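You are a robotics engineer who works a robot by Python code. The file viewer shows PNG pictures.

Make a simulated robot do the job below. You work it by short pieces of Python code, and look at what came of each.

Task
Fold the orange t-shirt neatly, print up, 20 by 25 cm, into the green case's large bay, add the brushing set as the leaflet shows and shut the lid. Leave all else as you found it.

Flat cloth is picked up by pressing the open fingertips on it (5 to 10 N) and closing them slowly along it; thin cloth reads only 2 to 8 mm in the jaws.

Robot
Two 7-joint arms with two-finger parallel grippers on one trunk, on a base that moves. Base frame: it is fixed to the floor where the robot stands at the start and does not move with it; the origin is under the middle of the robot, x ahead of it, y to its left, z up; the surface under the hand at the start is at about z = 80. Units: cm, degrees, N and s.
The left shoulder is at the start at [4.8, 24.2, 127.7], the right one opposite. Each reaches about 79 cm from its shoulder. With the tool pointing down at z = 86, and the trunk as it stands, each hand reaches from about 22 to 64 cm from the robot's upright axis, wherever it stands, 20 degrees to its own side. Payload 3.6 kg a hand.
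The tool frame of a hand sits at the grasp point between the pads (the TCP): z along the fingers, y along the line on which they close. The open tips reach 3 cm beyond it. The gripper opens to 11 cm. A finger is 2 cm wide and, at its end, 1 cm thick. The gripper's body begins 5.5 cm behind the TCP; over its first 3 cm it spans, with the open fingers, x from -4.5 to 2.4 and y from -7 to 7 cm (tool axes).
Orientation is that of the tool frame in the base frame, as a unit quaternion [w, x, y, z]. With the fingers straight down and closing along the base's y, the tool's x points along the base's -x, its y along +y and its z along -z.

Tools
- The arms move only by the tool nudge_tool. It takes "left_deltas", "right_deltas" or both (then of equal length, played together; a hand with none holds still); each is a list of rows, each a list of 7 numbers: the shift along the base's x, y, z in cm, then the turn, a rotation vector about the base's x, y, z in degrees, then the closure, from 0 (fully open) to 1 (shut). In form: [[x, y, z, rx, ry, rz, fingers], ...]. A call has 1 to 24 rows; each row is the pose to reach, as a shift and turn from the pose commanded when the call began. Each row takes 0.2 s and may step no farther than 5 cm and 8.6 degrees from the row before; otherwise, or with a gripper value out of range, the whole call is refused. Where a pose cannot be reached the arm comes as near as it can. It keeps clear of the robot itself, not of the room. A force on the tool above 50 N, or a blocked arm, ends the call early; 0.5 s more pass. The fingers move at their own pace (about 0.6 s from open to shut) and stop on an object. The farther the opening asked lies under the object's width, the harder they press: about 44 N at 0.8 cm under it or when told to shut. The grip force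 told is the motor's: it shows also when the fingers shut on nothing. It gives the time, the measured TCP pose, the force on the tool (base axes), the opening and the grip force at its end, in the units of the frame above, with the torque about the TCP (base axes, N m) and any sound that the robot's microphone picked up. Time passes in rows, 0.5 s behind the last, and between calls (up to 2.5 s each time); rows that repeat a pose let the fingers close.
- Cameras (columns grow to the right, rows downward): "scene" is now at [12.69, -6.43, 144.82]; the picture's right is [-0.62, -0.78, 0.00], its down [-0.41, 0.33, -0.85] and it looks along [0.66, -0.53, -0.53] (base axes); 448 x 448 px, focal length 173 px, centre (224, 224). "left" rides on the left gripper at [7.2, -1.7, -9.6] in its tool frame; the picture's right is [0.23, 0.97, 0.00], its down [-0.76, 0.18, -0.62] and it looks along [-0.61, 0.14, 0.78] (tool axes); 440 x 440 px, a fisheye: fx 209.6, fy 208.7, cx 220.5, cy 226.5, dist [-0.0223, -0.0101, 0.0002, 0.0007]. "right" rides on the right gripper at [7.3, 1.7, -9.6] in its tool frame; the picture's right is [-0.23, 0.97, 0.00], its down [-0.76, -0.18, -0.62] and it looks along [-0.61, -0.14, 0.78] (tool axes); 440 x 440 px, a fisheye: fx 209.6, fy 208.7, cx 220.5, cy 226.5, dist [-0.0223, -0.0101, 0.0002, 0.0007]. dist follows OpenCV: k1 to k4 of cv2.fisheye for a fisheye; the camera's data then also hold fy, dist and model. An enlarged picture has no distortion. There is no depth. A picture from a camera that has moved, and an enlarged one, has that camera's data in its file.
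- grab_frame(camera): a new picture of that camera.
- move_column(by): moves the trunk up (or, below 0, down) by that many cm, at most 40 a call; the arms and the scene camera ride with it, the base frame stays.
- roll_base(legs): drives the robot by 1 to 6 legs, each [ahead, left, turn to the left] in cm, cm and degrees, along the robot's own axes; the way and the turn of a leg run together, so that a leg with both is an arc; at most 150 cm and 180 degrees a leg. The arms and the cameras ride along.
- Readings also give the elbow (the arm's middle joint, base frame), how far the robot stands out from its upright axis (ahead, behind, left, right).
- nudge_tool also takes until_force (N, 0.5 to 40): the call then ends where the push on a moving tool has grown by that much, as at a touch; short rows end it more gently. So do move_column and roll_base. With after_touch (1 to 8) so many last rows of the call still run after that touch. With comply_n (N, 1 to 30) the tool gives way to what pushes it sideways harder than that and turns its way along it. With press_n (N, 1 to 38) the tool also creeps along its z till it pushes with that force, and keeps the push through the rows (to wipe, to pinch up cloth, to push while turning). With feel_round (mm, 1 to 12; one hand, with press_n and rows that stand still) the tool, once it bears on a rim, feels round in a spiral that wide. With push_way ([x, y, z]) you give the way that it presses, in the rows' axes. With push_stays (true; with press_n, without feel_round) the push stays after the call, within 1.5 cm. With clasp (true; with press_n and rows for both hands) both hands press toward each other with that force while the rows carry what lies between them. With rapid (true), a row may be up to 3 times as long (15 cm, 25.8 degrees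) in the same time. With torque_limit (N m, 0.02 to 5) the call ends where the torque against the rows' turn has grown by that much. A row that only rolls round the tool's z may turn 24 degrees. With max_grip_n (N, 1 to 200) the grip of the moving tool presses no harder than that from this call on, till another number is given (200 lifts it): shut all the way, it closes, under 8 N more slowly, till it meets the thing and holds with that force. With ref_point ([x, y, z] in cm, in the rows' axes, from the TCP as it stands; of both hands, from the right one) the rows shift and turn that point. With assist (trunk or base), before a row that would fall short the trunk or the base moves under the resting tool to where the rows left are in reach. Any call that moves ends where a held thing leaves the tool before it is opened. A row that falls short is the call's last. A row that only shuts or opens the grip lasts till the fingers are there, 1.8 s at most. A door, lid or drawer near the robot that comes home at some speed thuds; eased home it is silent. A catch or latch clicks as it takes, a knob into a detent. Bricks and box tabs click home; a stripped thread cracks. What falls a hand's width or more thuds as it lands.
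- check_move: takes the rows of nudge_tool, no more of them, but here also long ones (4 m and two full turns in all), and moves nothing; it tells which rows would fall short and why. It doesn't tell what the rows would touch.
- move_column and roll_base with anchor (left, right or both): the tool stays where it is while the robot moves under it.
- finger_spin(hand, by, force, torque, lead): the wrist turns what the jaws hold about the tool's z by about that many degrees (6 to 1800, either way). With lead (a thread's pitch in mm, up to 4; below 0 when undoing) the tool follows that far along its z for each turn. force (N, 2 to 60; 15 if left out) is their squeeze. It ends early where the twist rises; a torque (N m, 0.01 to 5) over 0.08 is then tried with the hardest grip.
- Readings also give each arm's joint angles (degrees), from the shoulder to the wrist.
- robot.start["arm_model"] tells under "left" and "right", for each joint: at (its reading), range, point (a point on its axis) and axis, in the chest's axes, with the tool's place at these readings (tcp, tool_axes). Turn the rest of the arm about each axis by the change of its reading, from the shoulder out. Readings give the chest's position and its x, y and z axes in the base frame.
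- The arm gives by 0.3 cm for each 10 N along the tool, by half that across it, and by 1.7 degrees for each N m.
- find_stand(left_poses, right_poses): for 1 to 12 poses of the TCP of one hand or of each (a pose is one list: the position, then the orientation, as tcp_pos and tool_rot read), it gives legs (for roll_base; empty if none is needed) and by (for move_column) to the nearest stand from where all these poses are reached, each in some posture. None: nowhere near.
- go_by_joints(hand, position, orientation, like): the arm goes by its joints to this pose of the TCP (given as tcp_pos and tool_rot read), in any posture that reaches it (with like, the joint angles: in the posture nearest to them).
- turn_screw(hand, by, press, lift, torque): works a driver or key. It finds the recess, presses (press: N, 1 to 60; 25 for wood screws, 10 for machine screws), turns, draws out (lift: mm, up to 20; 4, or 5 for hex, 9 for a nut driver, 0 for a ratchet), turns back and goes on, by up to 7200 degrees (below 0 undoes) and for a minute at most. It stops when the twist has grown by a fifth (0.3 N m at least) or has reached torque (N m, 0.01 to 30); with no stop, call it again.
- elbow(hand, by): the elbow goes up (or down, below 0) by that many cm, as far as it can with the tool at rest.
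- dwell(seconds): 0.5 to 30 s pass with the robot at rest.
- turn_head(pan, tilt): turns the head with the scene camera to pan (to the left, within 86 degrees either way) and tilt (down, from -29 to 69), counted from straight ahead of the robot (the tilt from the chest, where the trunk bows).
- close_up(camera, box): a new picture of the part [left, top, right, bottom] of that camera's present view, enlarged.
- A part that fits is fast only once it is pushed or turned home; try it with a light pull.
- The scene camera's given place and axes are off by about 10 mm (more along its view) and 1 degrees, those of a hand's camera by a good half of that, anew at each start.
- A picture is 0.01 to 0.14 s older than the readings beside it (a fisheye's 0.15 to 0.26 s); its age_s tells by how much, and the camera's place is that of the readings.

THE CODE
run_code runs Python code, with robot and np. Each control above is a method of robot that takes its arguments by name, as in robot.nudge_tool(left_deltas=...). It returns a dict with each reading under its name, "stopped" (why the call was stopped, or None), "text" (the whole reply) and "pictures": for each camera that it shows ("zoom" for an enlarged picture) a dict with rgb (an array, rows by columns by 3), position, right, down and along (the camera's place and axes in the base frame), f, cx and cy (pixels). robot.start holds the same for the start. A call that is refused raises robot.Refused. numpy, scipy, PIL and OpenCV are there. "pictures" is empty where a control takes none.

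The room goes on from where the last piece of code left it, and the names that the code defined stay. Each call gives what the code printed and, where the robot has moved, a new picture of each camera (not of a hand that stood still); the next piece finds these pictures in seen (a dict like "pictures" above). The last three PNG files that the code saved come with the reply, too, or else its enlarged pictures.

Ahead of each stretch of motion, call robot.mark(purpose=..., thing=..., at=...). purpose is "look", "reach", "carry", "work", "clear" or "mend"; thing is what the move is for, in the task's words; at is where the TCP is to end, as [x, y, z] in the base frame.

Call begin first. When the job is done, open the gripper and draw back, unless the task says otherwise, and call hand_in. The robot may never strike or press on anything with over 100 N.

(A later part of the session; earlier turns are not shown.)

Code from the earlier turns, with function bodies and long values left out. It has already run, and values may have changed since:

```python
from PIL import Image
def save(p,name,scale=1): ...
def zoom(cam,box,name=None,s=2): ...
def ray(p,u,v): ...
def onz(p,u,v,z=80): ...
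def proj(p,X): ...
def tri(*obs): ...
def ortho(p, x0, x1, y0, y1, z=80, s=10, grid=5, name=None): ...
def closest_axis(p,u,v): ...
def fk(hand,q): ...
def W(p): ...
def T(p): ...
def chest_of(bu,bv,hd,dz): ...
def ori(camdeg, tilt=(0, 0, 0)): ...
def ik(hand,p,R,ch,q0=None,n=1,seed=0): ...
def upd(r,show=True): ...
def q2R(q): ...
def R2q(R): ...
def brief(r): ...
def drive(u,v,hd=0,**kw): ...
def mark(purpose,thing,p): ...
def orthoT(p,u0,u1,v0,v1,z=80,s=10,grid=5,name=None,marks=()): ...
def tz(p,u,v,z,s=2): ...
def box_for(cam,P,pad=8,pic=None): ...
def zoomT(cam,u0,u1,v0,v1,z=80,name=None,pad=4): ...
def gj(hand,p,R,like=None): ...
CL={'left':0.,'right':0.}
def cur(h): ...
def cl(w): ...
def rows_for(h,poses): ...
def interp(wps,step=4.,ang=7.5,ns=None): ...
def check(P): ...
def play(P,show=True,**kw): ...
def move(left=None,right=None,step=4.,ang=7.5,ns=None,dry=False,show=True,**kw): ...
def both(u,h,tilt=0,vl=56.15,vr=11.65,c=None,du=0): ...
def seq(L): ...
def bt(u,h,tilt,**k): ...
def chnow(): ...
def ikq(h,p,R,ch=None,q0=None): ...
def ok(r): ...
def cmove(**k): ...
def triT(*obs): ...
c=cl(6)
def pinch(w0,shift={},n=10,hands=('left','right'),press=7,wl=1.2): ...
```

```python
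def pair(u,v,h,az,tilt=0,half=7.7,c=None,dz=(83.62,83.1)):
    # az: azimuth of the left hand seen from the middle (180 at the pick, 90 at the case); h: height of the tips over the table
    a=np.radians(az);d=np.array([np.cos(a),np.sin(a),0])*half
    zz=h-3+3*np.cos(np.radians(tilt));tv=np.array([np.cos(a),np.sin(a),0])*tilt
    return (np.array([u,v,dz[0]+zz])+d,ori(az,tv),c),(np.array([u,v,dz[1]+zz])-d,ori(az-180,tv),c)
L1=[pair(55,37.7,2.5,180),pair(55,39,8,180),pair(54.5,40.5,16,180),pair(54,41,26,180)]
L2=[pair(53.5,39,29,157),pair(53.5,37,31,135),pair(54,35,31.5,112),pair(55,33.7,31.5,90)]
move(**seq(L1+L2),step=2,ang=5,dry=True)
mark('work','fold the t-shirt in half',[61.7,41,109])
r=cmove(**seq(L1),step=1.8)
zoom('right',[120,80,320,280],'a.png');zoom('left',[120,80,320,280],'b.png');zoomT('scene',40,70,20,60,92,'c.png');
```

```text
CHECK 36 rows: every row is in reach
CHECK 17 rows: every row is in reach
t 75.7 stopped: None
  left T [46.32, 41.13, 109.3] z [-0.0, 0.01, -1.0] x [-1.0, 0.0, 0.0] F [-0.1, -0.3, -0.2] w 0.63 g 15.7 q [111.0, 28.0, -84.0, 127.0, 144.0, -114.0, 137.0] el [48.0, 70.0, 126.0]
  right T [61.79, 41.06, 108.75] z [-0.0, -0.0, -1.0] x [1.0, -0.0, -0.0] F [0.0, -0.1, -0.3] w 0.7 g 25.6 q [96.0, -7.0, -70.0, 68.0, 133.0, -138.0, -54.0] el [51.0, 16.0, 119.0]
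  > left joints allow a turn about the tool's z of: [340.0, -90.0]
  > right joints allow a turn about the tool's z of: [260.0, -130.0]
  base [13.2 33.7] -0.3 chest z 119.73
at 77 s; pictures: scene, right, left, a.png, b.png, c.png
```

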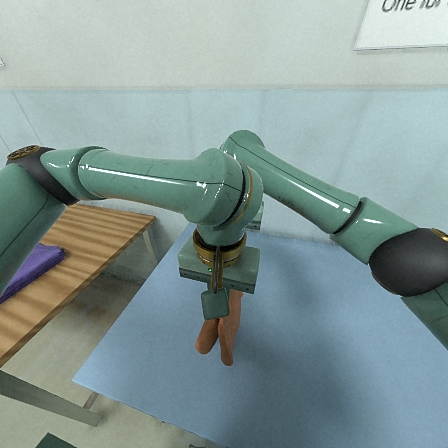

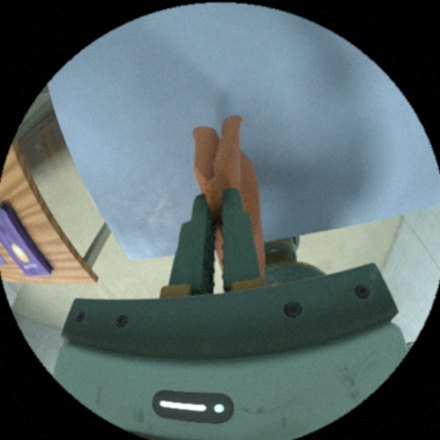

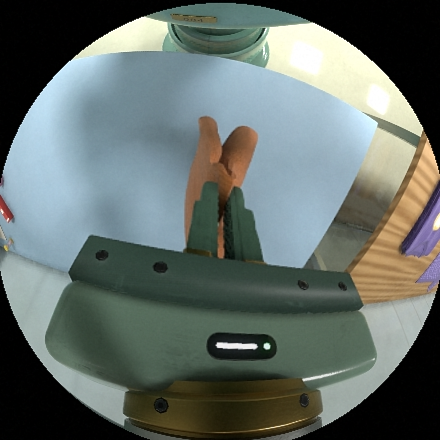

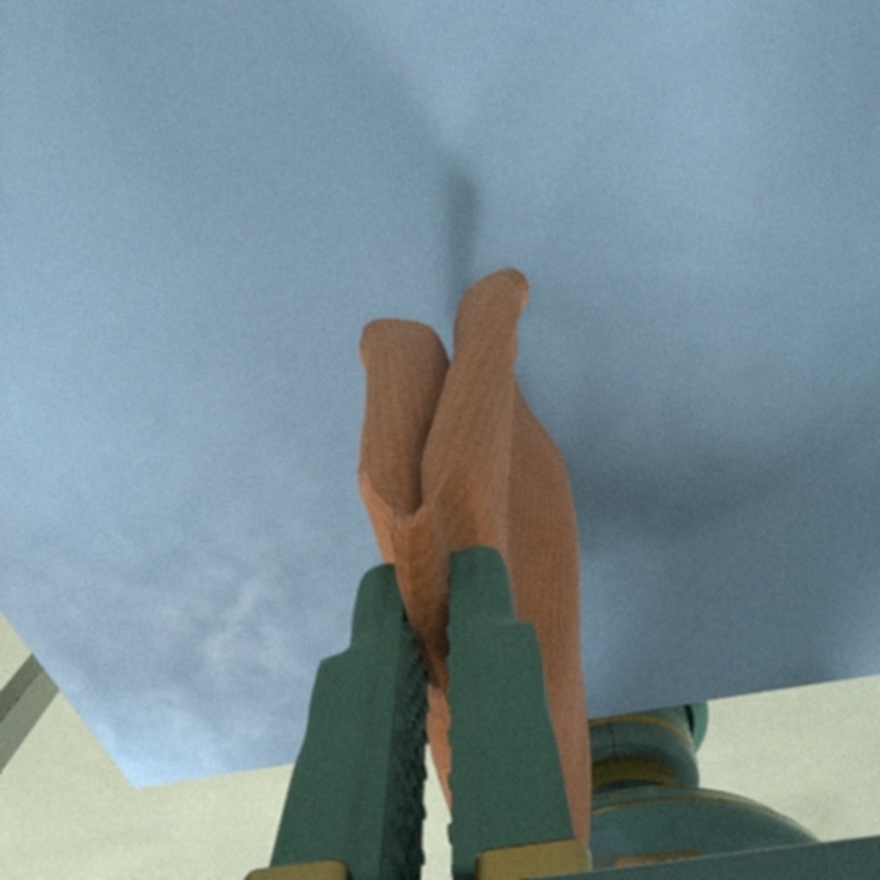

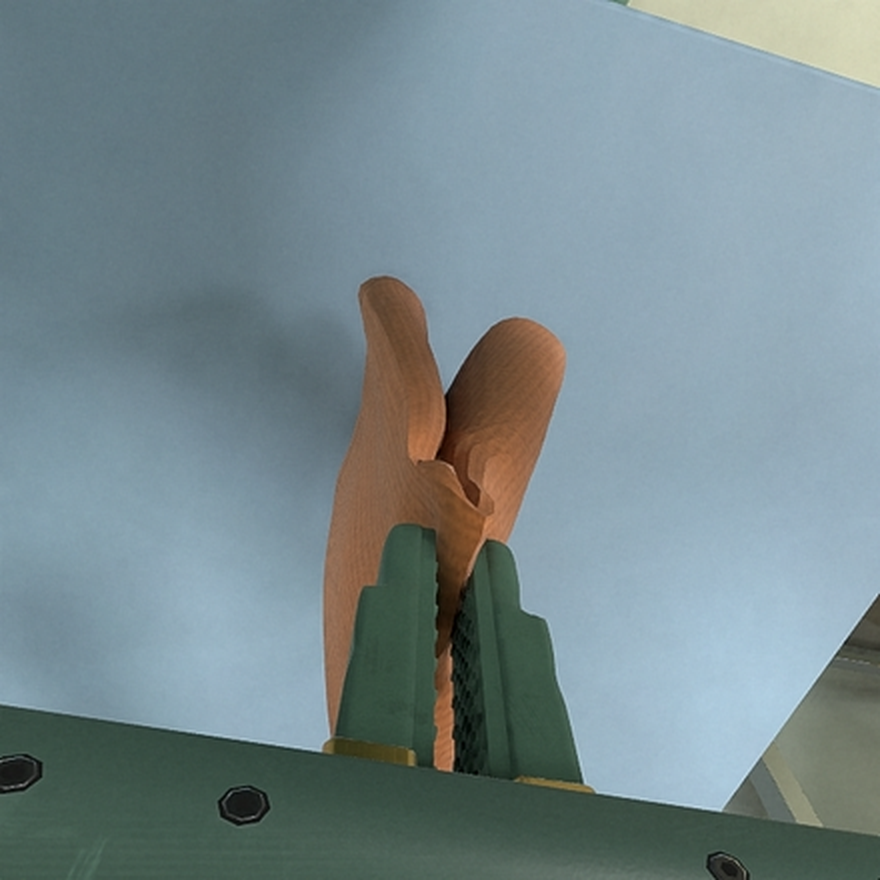

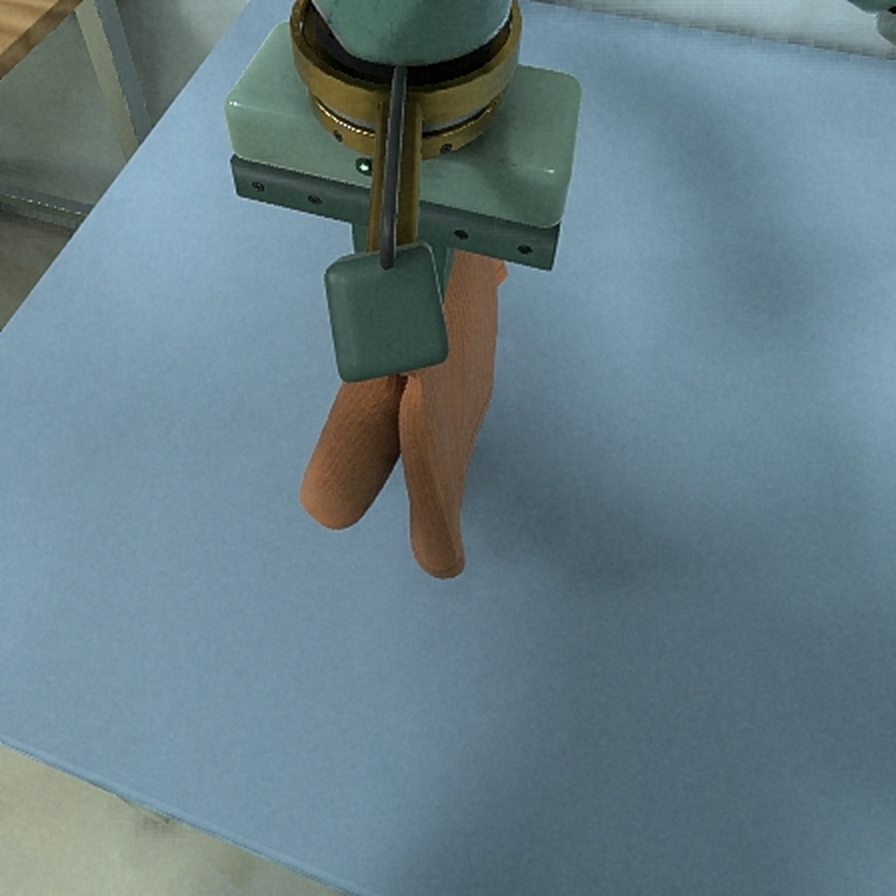

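```python
mark('carry','folded t-shirt to the large bay',[55,-62,114.6])
r=cmove(**seq(L2),step=2.5,ang=6)
drive(13.2,-55,0)
upd(robot.turn_head(pan=-5,tilt=48));
```

```text
CHECK 16 rows: every row is in reach
t 81.2 stopped: None
  left T [55.06, 41.42, 115.1] z [-0.0, -0.0, -1.0] x [-0.01, 1.0, -0.0] F [-0.1, 0.1, -0.3] w 0.63 g 14.5 q [108.0, 25.0, -76.0, 105.0, 154.0, -133.0, 43.0] el [49.0, 69.0, 126.0]
  right T [54.99, 26.01, 114.63] z [0.0, -0.0, -1.0] x [-0.0, -1.0, 0.0] F [0.1, 0.0, -0.2] w 0.68 g 24.9 q [121.0, 26.0, -92.0, 105.0, 150.0, -114.0, 27.0] el [47.0, -2.0, 131.0]
  > left joints allow a turn about the tool's z of: [230.0, -180.0]
  > right joints allow a turn about the tool's z of: [180.0, -230.0]
  base [13.2 33.7] -0.3 chest z 120.05
t 86.6 stopped: None
  left T [55.25, -46.24, 115.2] z [-0.0, -0.0, -1.0] x [-0.02, 1.0, -0.0] F [-0.2, 0.1, -0.2] w 0.63 g 14.8 q [108.0, 25.0, -76.0, 105.0, 154.0, -133.0, 43.0] el [49.0, -19.0, 126.0]
  right T [55.48, -61.65, 114.67] z [0.0, -0.01, -1.0] x [0.02, -1.0, 0.01] F [0.0, 0.3, -0.3] w 0.68 g 24.6 q [121.0, 26.0, -92.0, 105.0, 150.0, -114.0, 27.0] el [48.0, -90.0, 131.0]
  base [ 13.6 -55.1] 0.7 chest z 120.06
t 87.8 stopped: None
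  left T [55.23, -46.35, 115.21] z [-0.0, -0.0, -1.0] x [-0.02, 1.0, -0.0] F [-0.2, 0.1, -0.2] w 0.63 g 15.3 q [108.0, 25.0, -76.0, 105.0, 154.0, -133.0, 43.0] el [49.0, -19.0, 126.0]
  right T [55.46, -61.75, 114.67] z [0.0, -0.0, -1.0] x [0.01, -1.0, 0.0] F [0.0, -0.2, -0.2] w 0.68 g 24.6 q [121.0, 26.0, -92.0, 105.0, 150.0, -114.0, 27.0] el [48.0, -90.0, 131.0]
  base [ 13.6 -55.1] 0.7 chest z 120.04
at 88 s; pictures: scene, right, left
```

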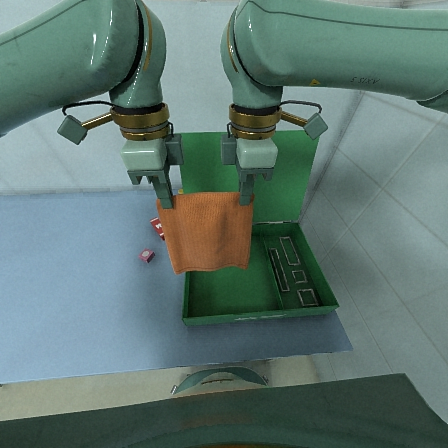

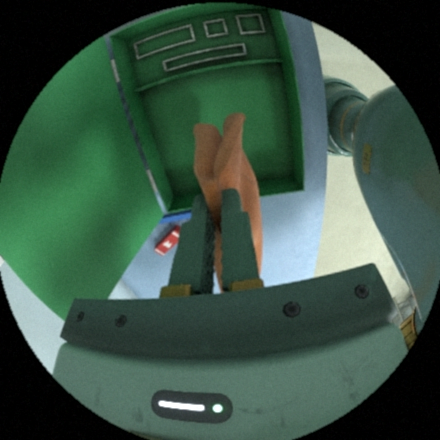

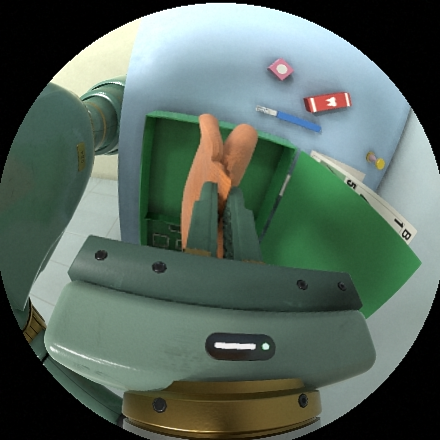

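```python
C1=zoomT('scene',40,74,-88,-42,84,'a.png',pad=14)
CR=robot.grab_frame(camera='right')['pictures']['right'];CLp=robot.grab_frame(camera='left')['pictures']['left']
ims=[orthoT(p,36,78,-90,-40,z,10) for z in(87,80.5) for p in(C1,CR,CLp)]
Image.fromarray(np.vstack([np.hstack(ims[:3]),np.hstack(ims[3:])])).save('b.png')
CL2=zoom('left',[230,40,420,230],'c.png');
```

```text
at 88 s; pictures: a.png, b.png, c.png
```

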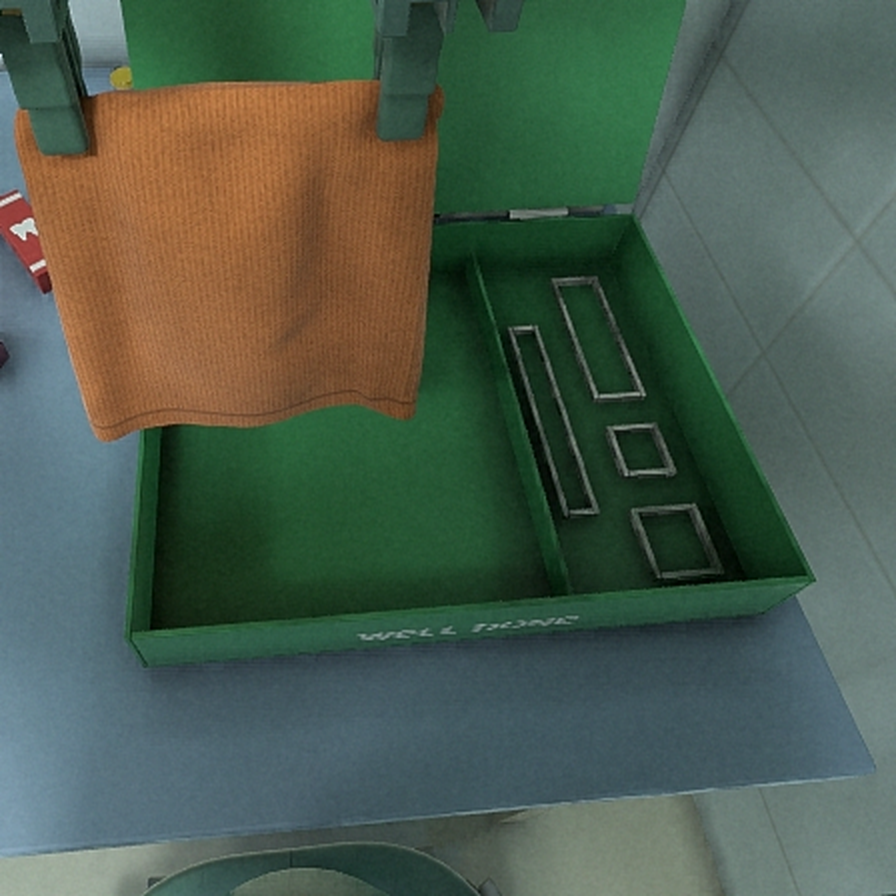

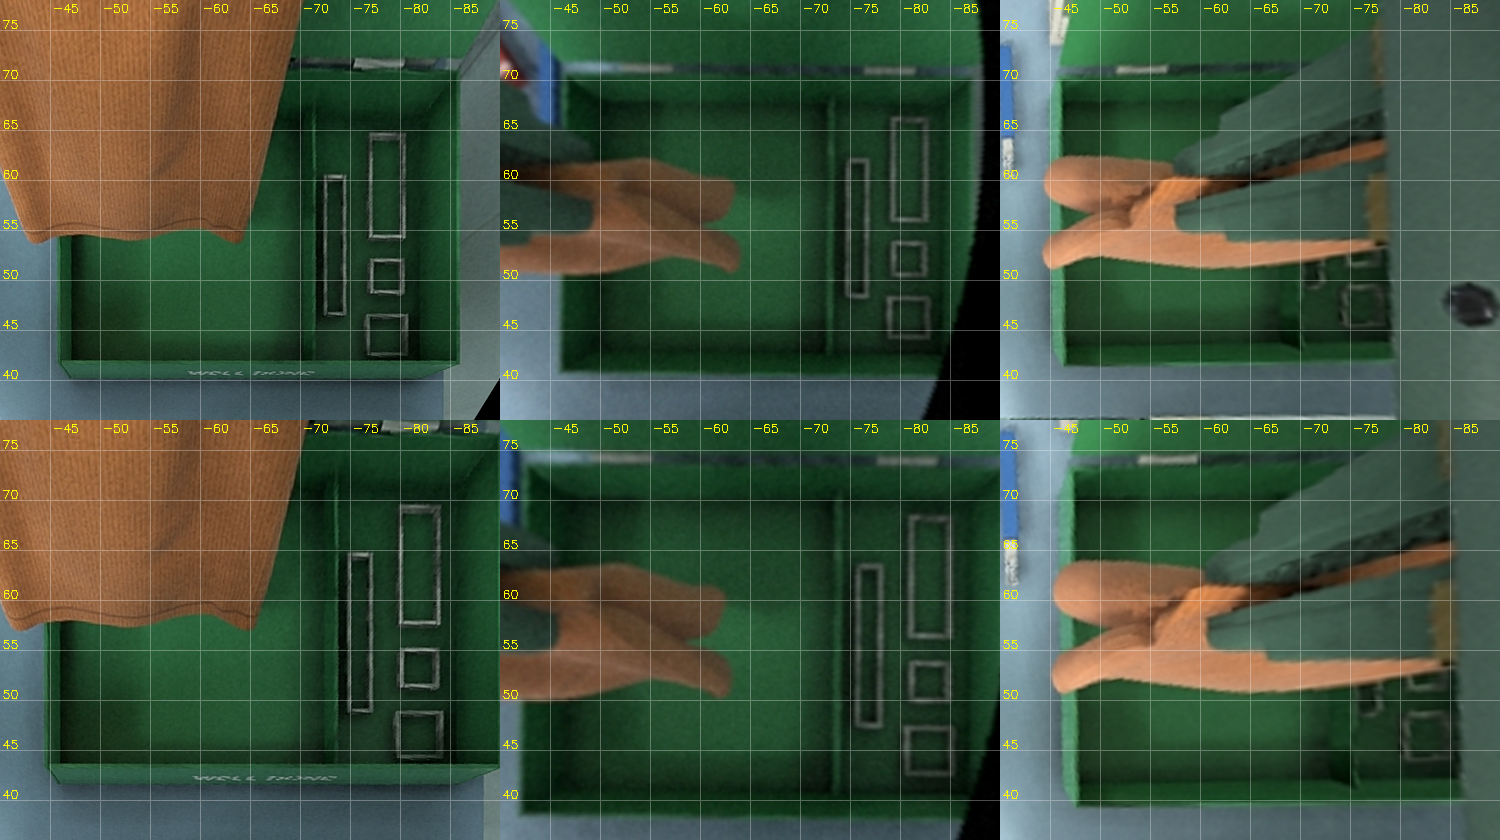

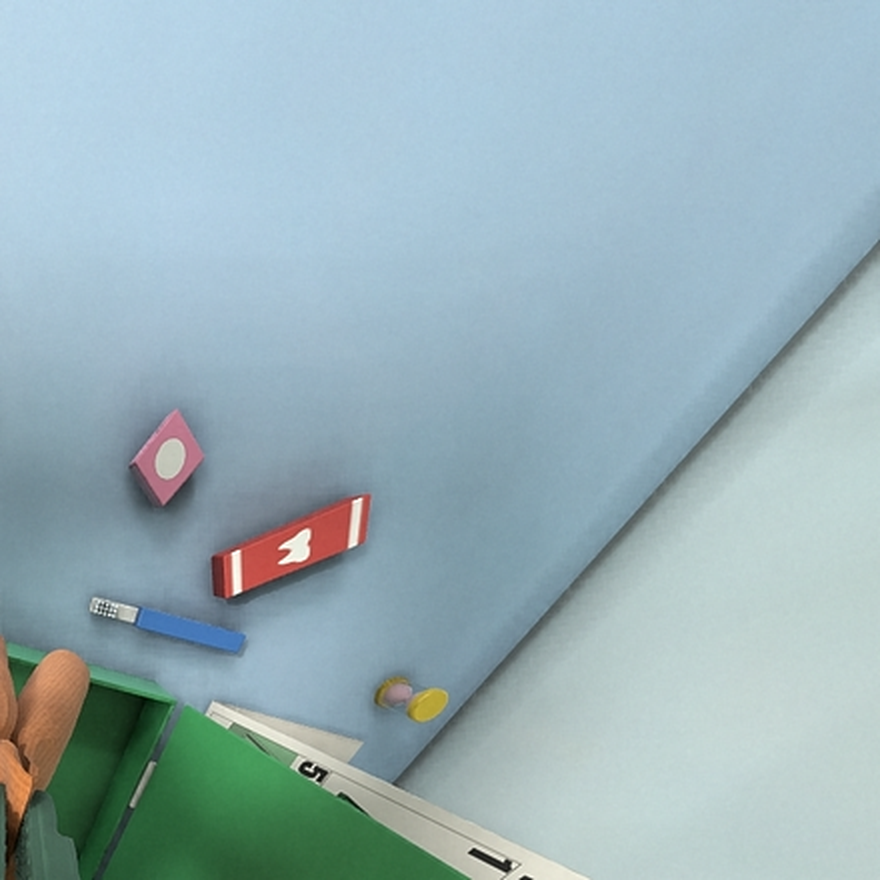

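```python
VB=-59.6
mark('carry','folded t-shirt into the large bay',[68,-67.3,106])
L3=[pair(58,-58.5,31,90,-6),pair(61,VB,28,90,-14),pair(62.5,VB,25,90,-20),pair(66.5,VB,23.2,90,-22)]
r=cmove(**seq(L3),step=1.8,ang=5)
zoom('right',[120,70,320,270],'a.png');zoom('left',[120,70,320,270],'b.png');zoomT('scene',50,74,-75,-44,88,'c.png',pad=14);
```

```text
CHECK 11 rows: every row is in reach
t 90.7 stopped: None
  left T [66.5, -51.84, 106.59] z [0.37, -0.0, -0.93] x [0.0, 1.0, -0.0] F [-0.3, 0.0, 0.3] w 0.63 g 14.1 q [87.0, 13.0, -68.0, 95.0, 106.0, -130.0, 29.0] el [51.0, -26.0, 115.0]
  right T [66.46, -67.32, 106.03] z [0.38, -0.0, -0.93] x [-0.0, -1.0, 0.0] F [0.1, -0.3, -0.3] w 0.67 g 24.3 q [103.0, 35.0, -90.0, 107.0, 107.0, -104.0, 16.0] el [48.0, -94.0, 122.0]
  > left joints allow a turn about the tool's z of: [210.0, -150.0]
  > right joints allow a turn about the tool's z of: [160.0, -190.0]
  base [ 13.6 -55.1] 0.7 chest z 120.0
at 92 s; pictures: scene, right, left, a.png, b.png, c.png
```

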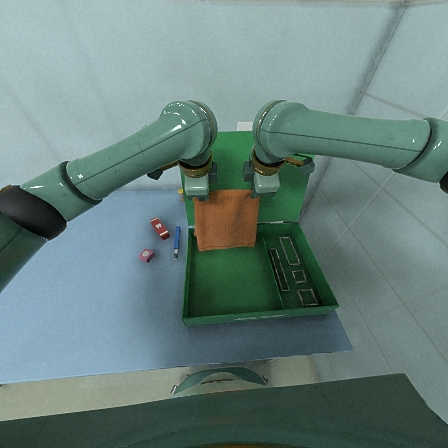

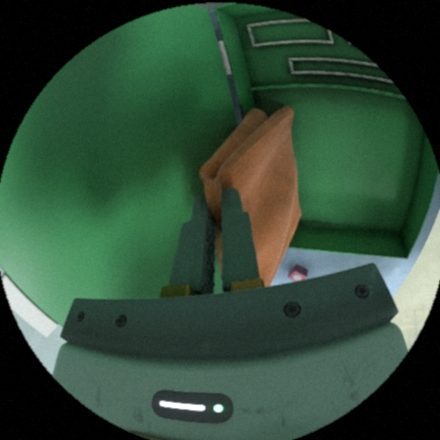

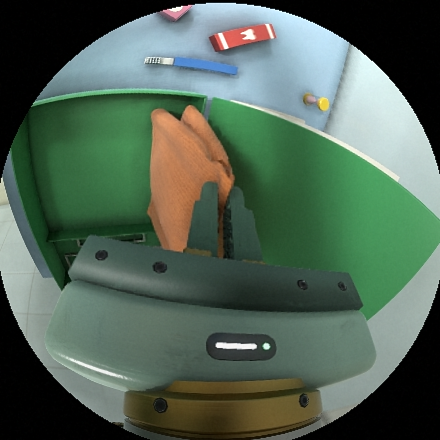

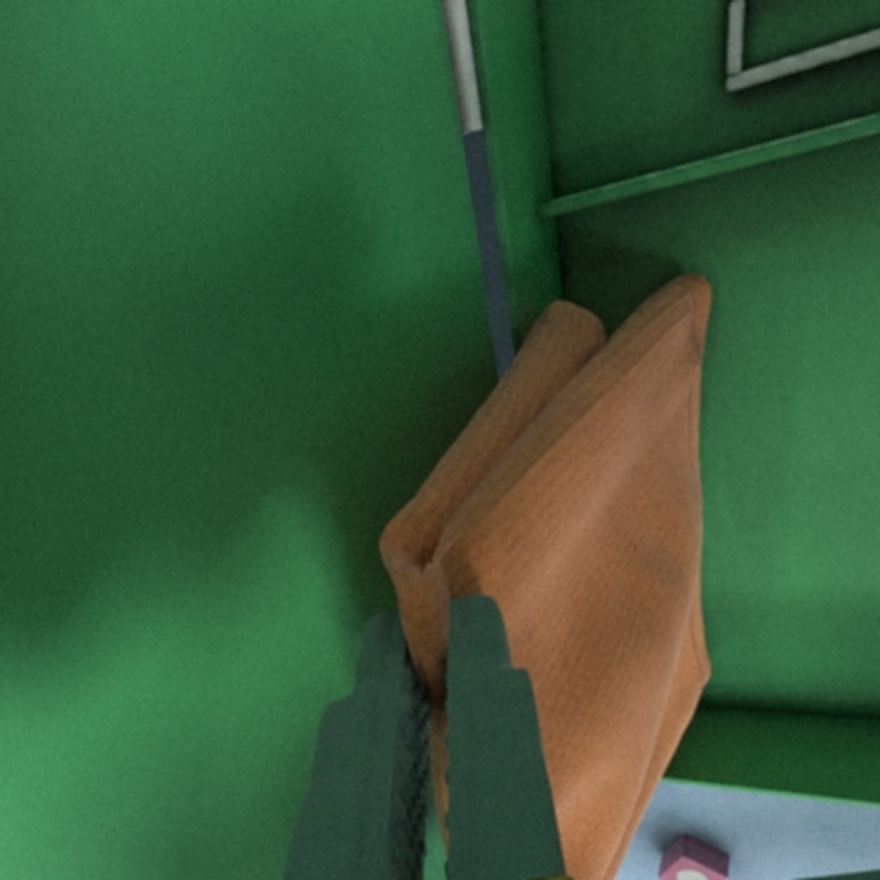

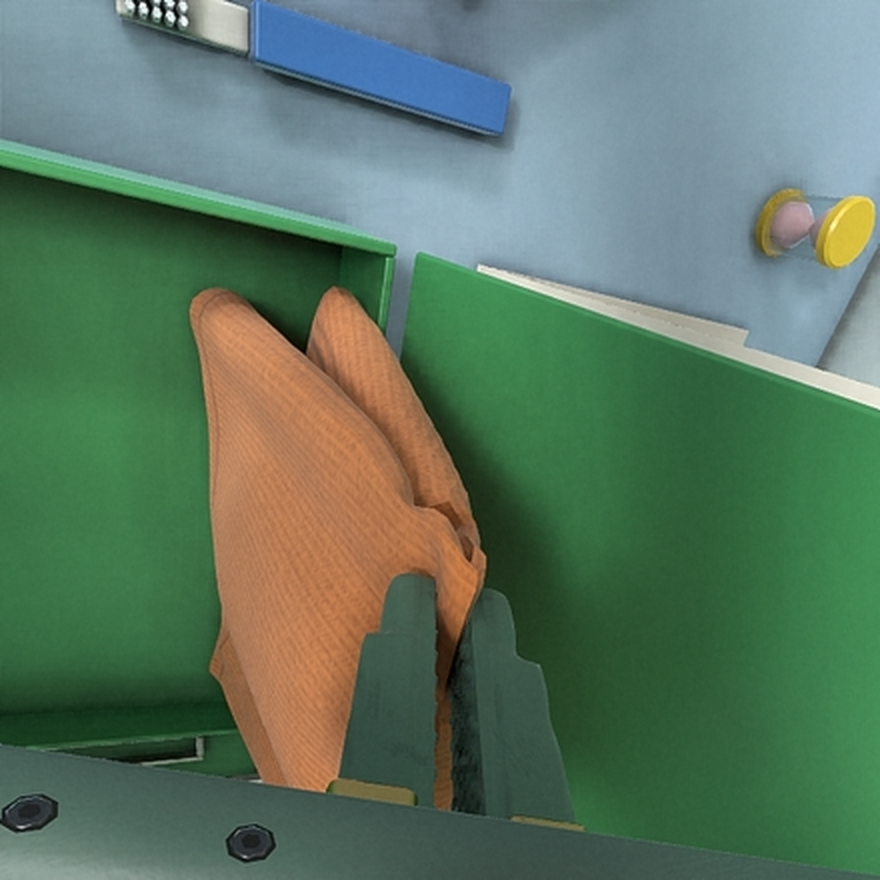

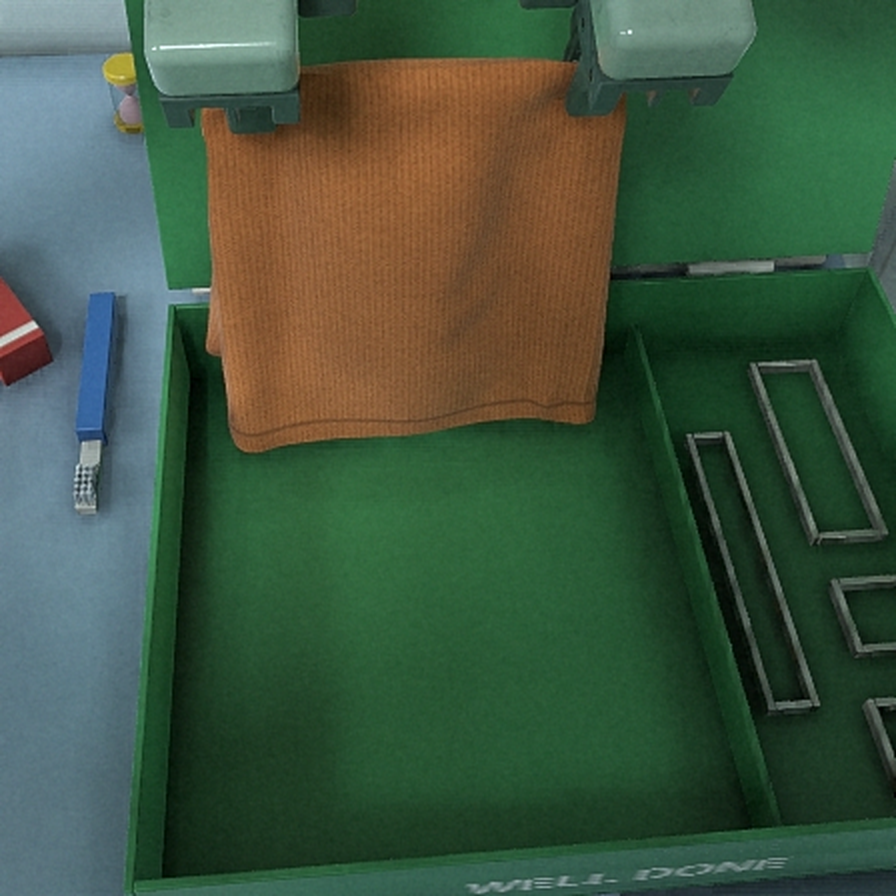

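```python
pa=zoom('right',[120,70,320,270]);pb=zoom('left',[120,70,320,270]);pc=zoomT('scene',50,74,-75,-44,88,pad=14)
print('hem right corner',triT((pa,710,285),(pb,213,672),(pc,592,423)))
print('hem left corner',triT((pa,708,678),(pb,192,312),(pc,250,452)))
for z in(80.5,81.5,82.5): print(z,tz(pa,710,285,z),tz(pb,192,312,z),tz(pa,700,480,z),tz(pb,212,500,z), 'collar',tz(pa,560,300,z+3),tz(pb,340,288,z+3))
print('back wall foot',tz(pa,550,100,80.4),tz(pa,565,280,80.4),tz(pb,342,250,80.4),'top',tz(pb,393,248,87))
```

```text
hem right corner (array([ 64.58, -69.37,  82.21]), [1.07, 0.67, 0.47])
hem left corner (array([ 63.79, -50.17,  82.85]), [0.71, 0.44, 0.37])
80.5 [ 63.71 -69.55  80.5 ] [ 64.44 -50.62  80.5 ] [ 63.96 -61.22  80.5 ] [ 65.32 -59.17  80.5 ] collar [ 69.31 -70.54  83.5 ] [ 70.06 -48.18  83.5 ]
81.5 [ 63.64 -69.7   81.5 ] [ 64.35 -50.45  81.5 ] [ 63.88 -61.62  81.5 ] [ 65.21 -58.74  81.5 ] collar [ 69.05 -70.67  84.5 ] [ 69.78 -48.06  84.5 ]
82.5 [ 63.57 -69.85  82.5 ] [ 64.26 -50.27  82.5 ] [ 63.8  -62.01  82.5 ] [ 65.09 -58.32  82.5 ] collar [ 68.79 -70.8   85.5 ] [ 69.51 -47.94  85.5 ]
back wall foot [ 69.74 -76.87  80.4 ] [ 69.8  -70.86  80.4 ] [ 70.81 -47.1   80.4 ] top [ 70.91 -46.15  87.  ]
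at 92 s; pictures: 202_zoom.png, 203_zoom.png, 205_zoom.png
```

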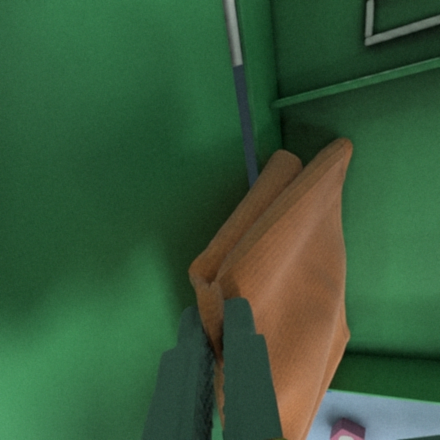

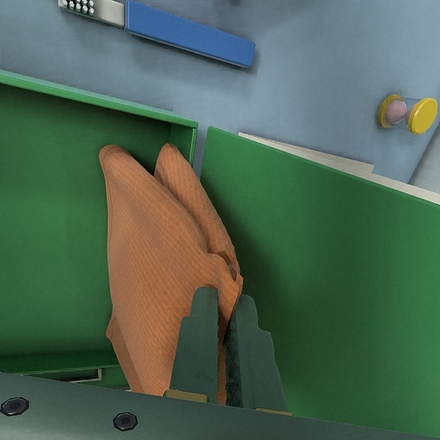

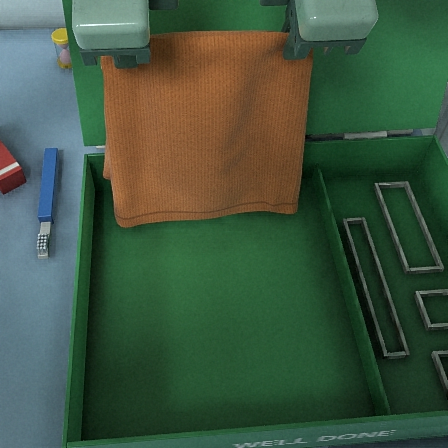

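```python
def pt(ut,h,tilt,**k): return pair(ut+3*np.sin(np.radians(tilt)),VB,h,90,tilt,**k)   # by the tips' place
mark('carry','folded t-shirt into the large bay',[50,-67.3,96])
L4=[pt(70,22.3,-22),pt(69.6,20.8,-22),pt(65,20.7,-24),pt(60,20,-26),pt(55,17.2,-26),pt(50.8,12.5,-22)]
r=cmove(**seq(L4),step=1.4,ang=5)
pa=zoom('right',[70,70,310,310],'a.png');pb=zoom('left',[130,70,370,310],'b.png');pc=zoomT('scene',42,74,-75,-44,84,'c.png',pad=14);
```

```text
CHECK 22 rows: every row is in reach
t 97.3 stopped: None
  left T [49.59, -51.93, 95.94] z [0.38, 0.0, -0.93] x [-0.0, 1.0, 0.0] F [-0.6, 0.3, 0.4] w 0.63 g 14.8 q [81.0, 16.0, -89.0, 128.0, 101.0, -132.0, 64.0] el [50.0, -24.0, 111.0]
  right T [49.72, -67.28, 95.42] z [0.37, 0.0, -0.93] x [-0.0, -1.0, -0.0] F [0.0, -0.2, 0.1] w 0.67 g 24.5 q [94.0, 38.0, -103.0, 141.0, 89.0, -108.0, 50.0] el [47.0, -96.0, 117.0]
  > left joints allow a turn about the tool's z of: [240.0, -110.0]
  > right joints allow a turn about the tool's z of: [120.0, -220.0]
  base [ 13.6 -55.1] 0.7 chest z 119.97
at 98 s; pictures: scene, right, left, a.png, b.png, c.png
```

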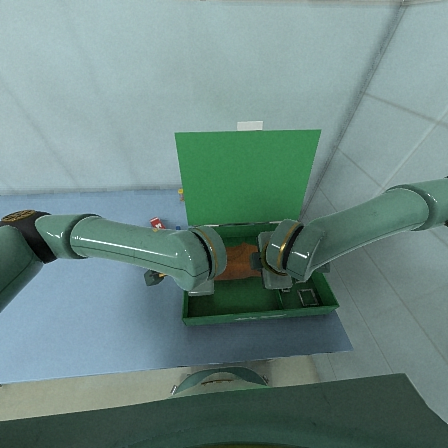

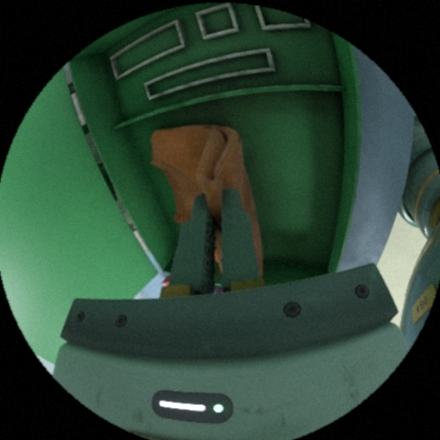

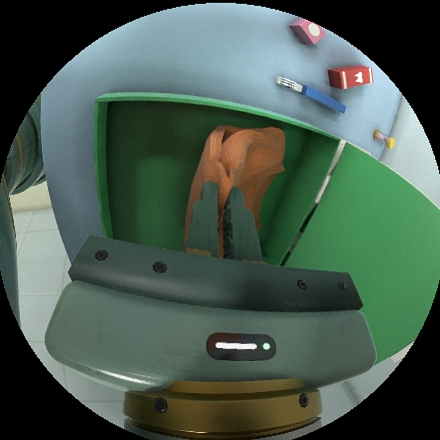

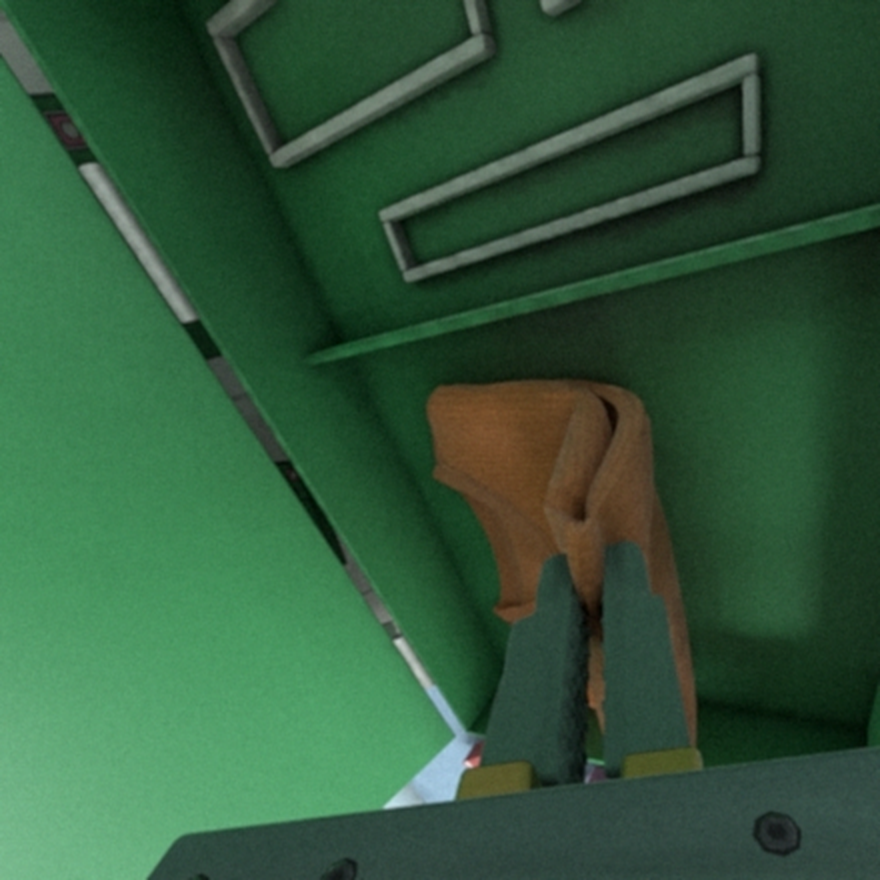

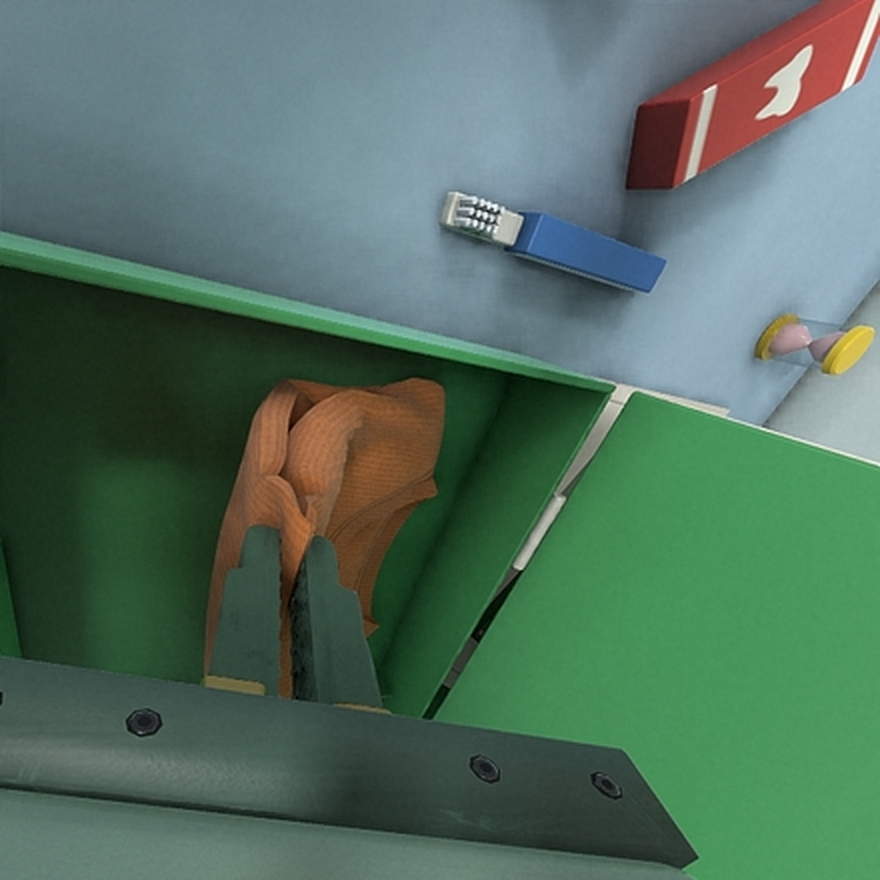

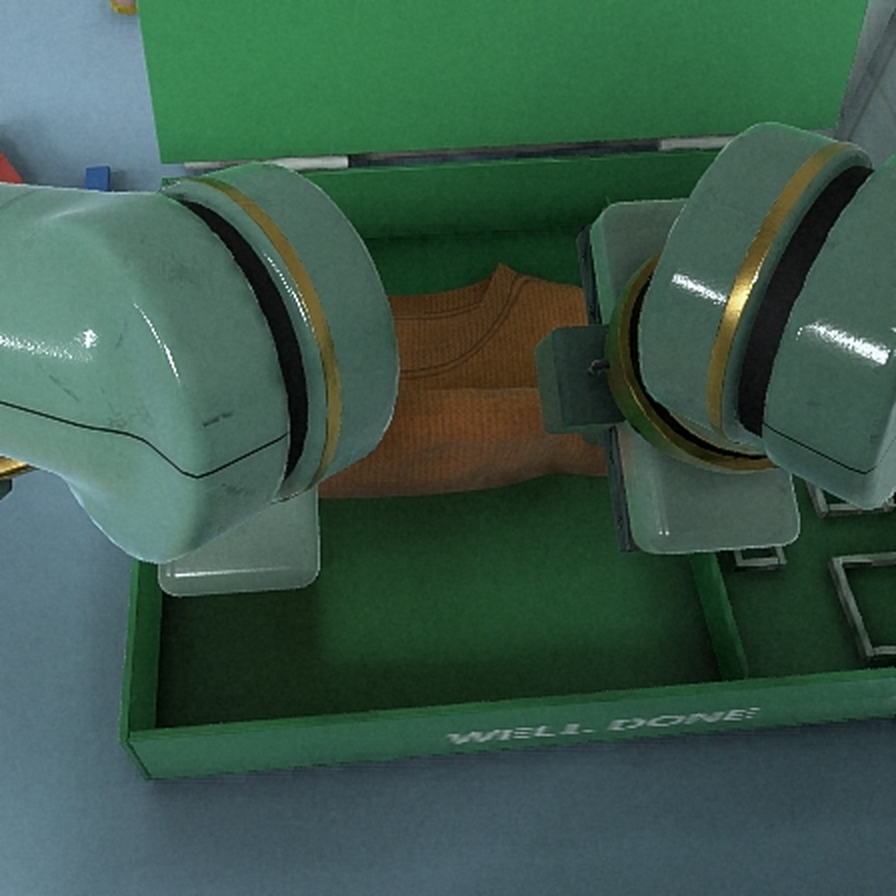

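```python
print('collar tip R',triT((pa,434,476),(pb,376,628),(pc,500,263)))
print('collar tip L',triT((pa,495,611),(pb,437,492)))
for z in (81,82): print(z,'shoulders',tz(pa,428,400,z),tz(pb,443,390,z),'foot of hem half',tz(pa,650,420,z),tz(pb,262,400,z),tz(pc,430,495,z))
print('front wall top',tz(pc,135,737,87),tz(pc,880,672,87))
L5=[pt(48,8.3,-15),pt(46.3,5,-9),pt(45.2,2.6,-5)]
move(**seq(L5),step=1.2,dry=True);
```

```text
collar tip R (array([ 67.73, -65.95,  81.07]), [0.21, 0.24, 0.4])
collar tip L (array([ 68.24, -54.52,  80.53]), [0.04, 0.04])
81 shoulders [ 65.47 -70.5   81.  ] [ 64.81 -48.32  81.  ] foot of hem half [ 52.59 -67.89  81.  ] [ 54.1  -50.25  81.  ] [ 53.53 -59.71  81.  ]
82 shoulders [ 64.54 -70.68  82.  ] [ 63.93 -48.16  82.  ] foot of hem half [ 52.23 -68.19  82.  ] [ 53.68 -50.01  82.  ] [ 53.09 -59.63  82.  ]
front wall top [ 41.75 -46.38  87.  ] [ 41.8  -76.96  87.  ]
CHECK 11 rows: every row is in reach
at 98 s; pictures: scene
```

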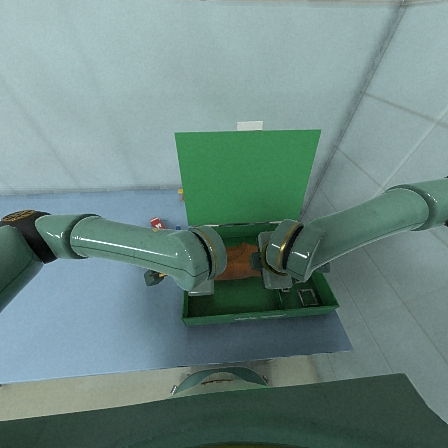

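```python
mark('carry','folded t-shirt into the large bay',[45.3,-67.3,85.6])
L5=[pt(48,8.3,-15),pt(46.4,5,-10),pt(45.6,2.5,-8)]
r=cmove(**seq(L5),step=1.2)
pa=zoom('right',[70,90,290,310],'a.png');pb=zoom('left',[150,90,370,310],'b.png');pc=zoomT('scene',42,74,-75,-44,84,'c.png',pad=14);
```

```text
CHECK 11 rows: every row is in reach
t 100.4 stopped: None
  left T [45.22, -51.94, 86.03] z [0.14, 0.0, -0.99] x [0.0, 1.0, 0.0] F [-0.3, -0.1, 0.5] w 0.61 g 14.3 q [64.0, 18.0, -90.0, 122.0, 91.0, -124.0, 52.0] el [45.0, -23.0, 103.0]
  right T [45.08, -67.28, 85.59] z [0.15, 0.0, -0.99] x [0.01, -1.0, 0.0] F [-0.1, -0.1, 0.7] w 0.67 g 24.2 q [80.0, 38.0, -108.0, 134.0, 81.0, -99.0, 43.0] el [46.0, -95.0, 111.0]
  > left joints allow a turn about the tool's z of: [220.0, -120.0]
  > right joints allow a turn about the tool's z of: [130.0, -220.0]
  base [ 13.6 -55.1] 0.7 chest z 119.98
at 102 s; pictures: scene, right, left, a.png, b.png, c.png
```

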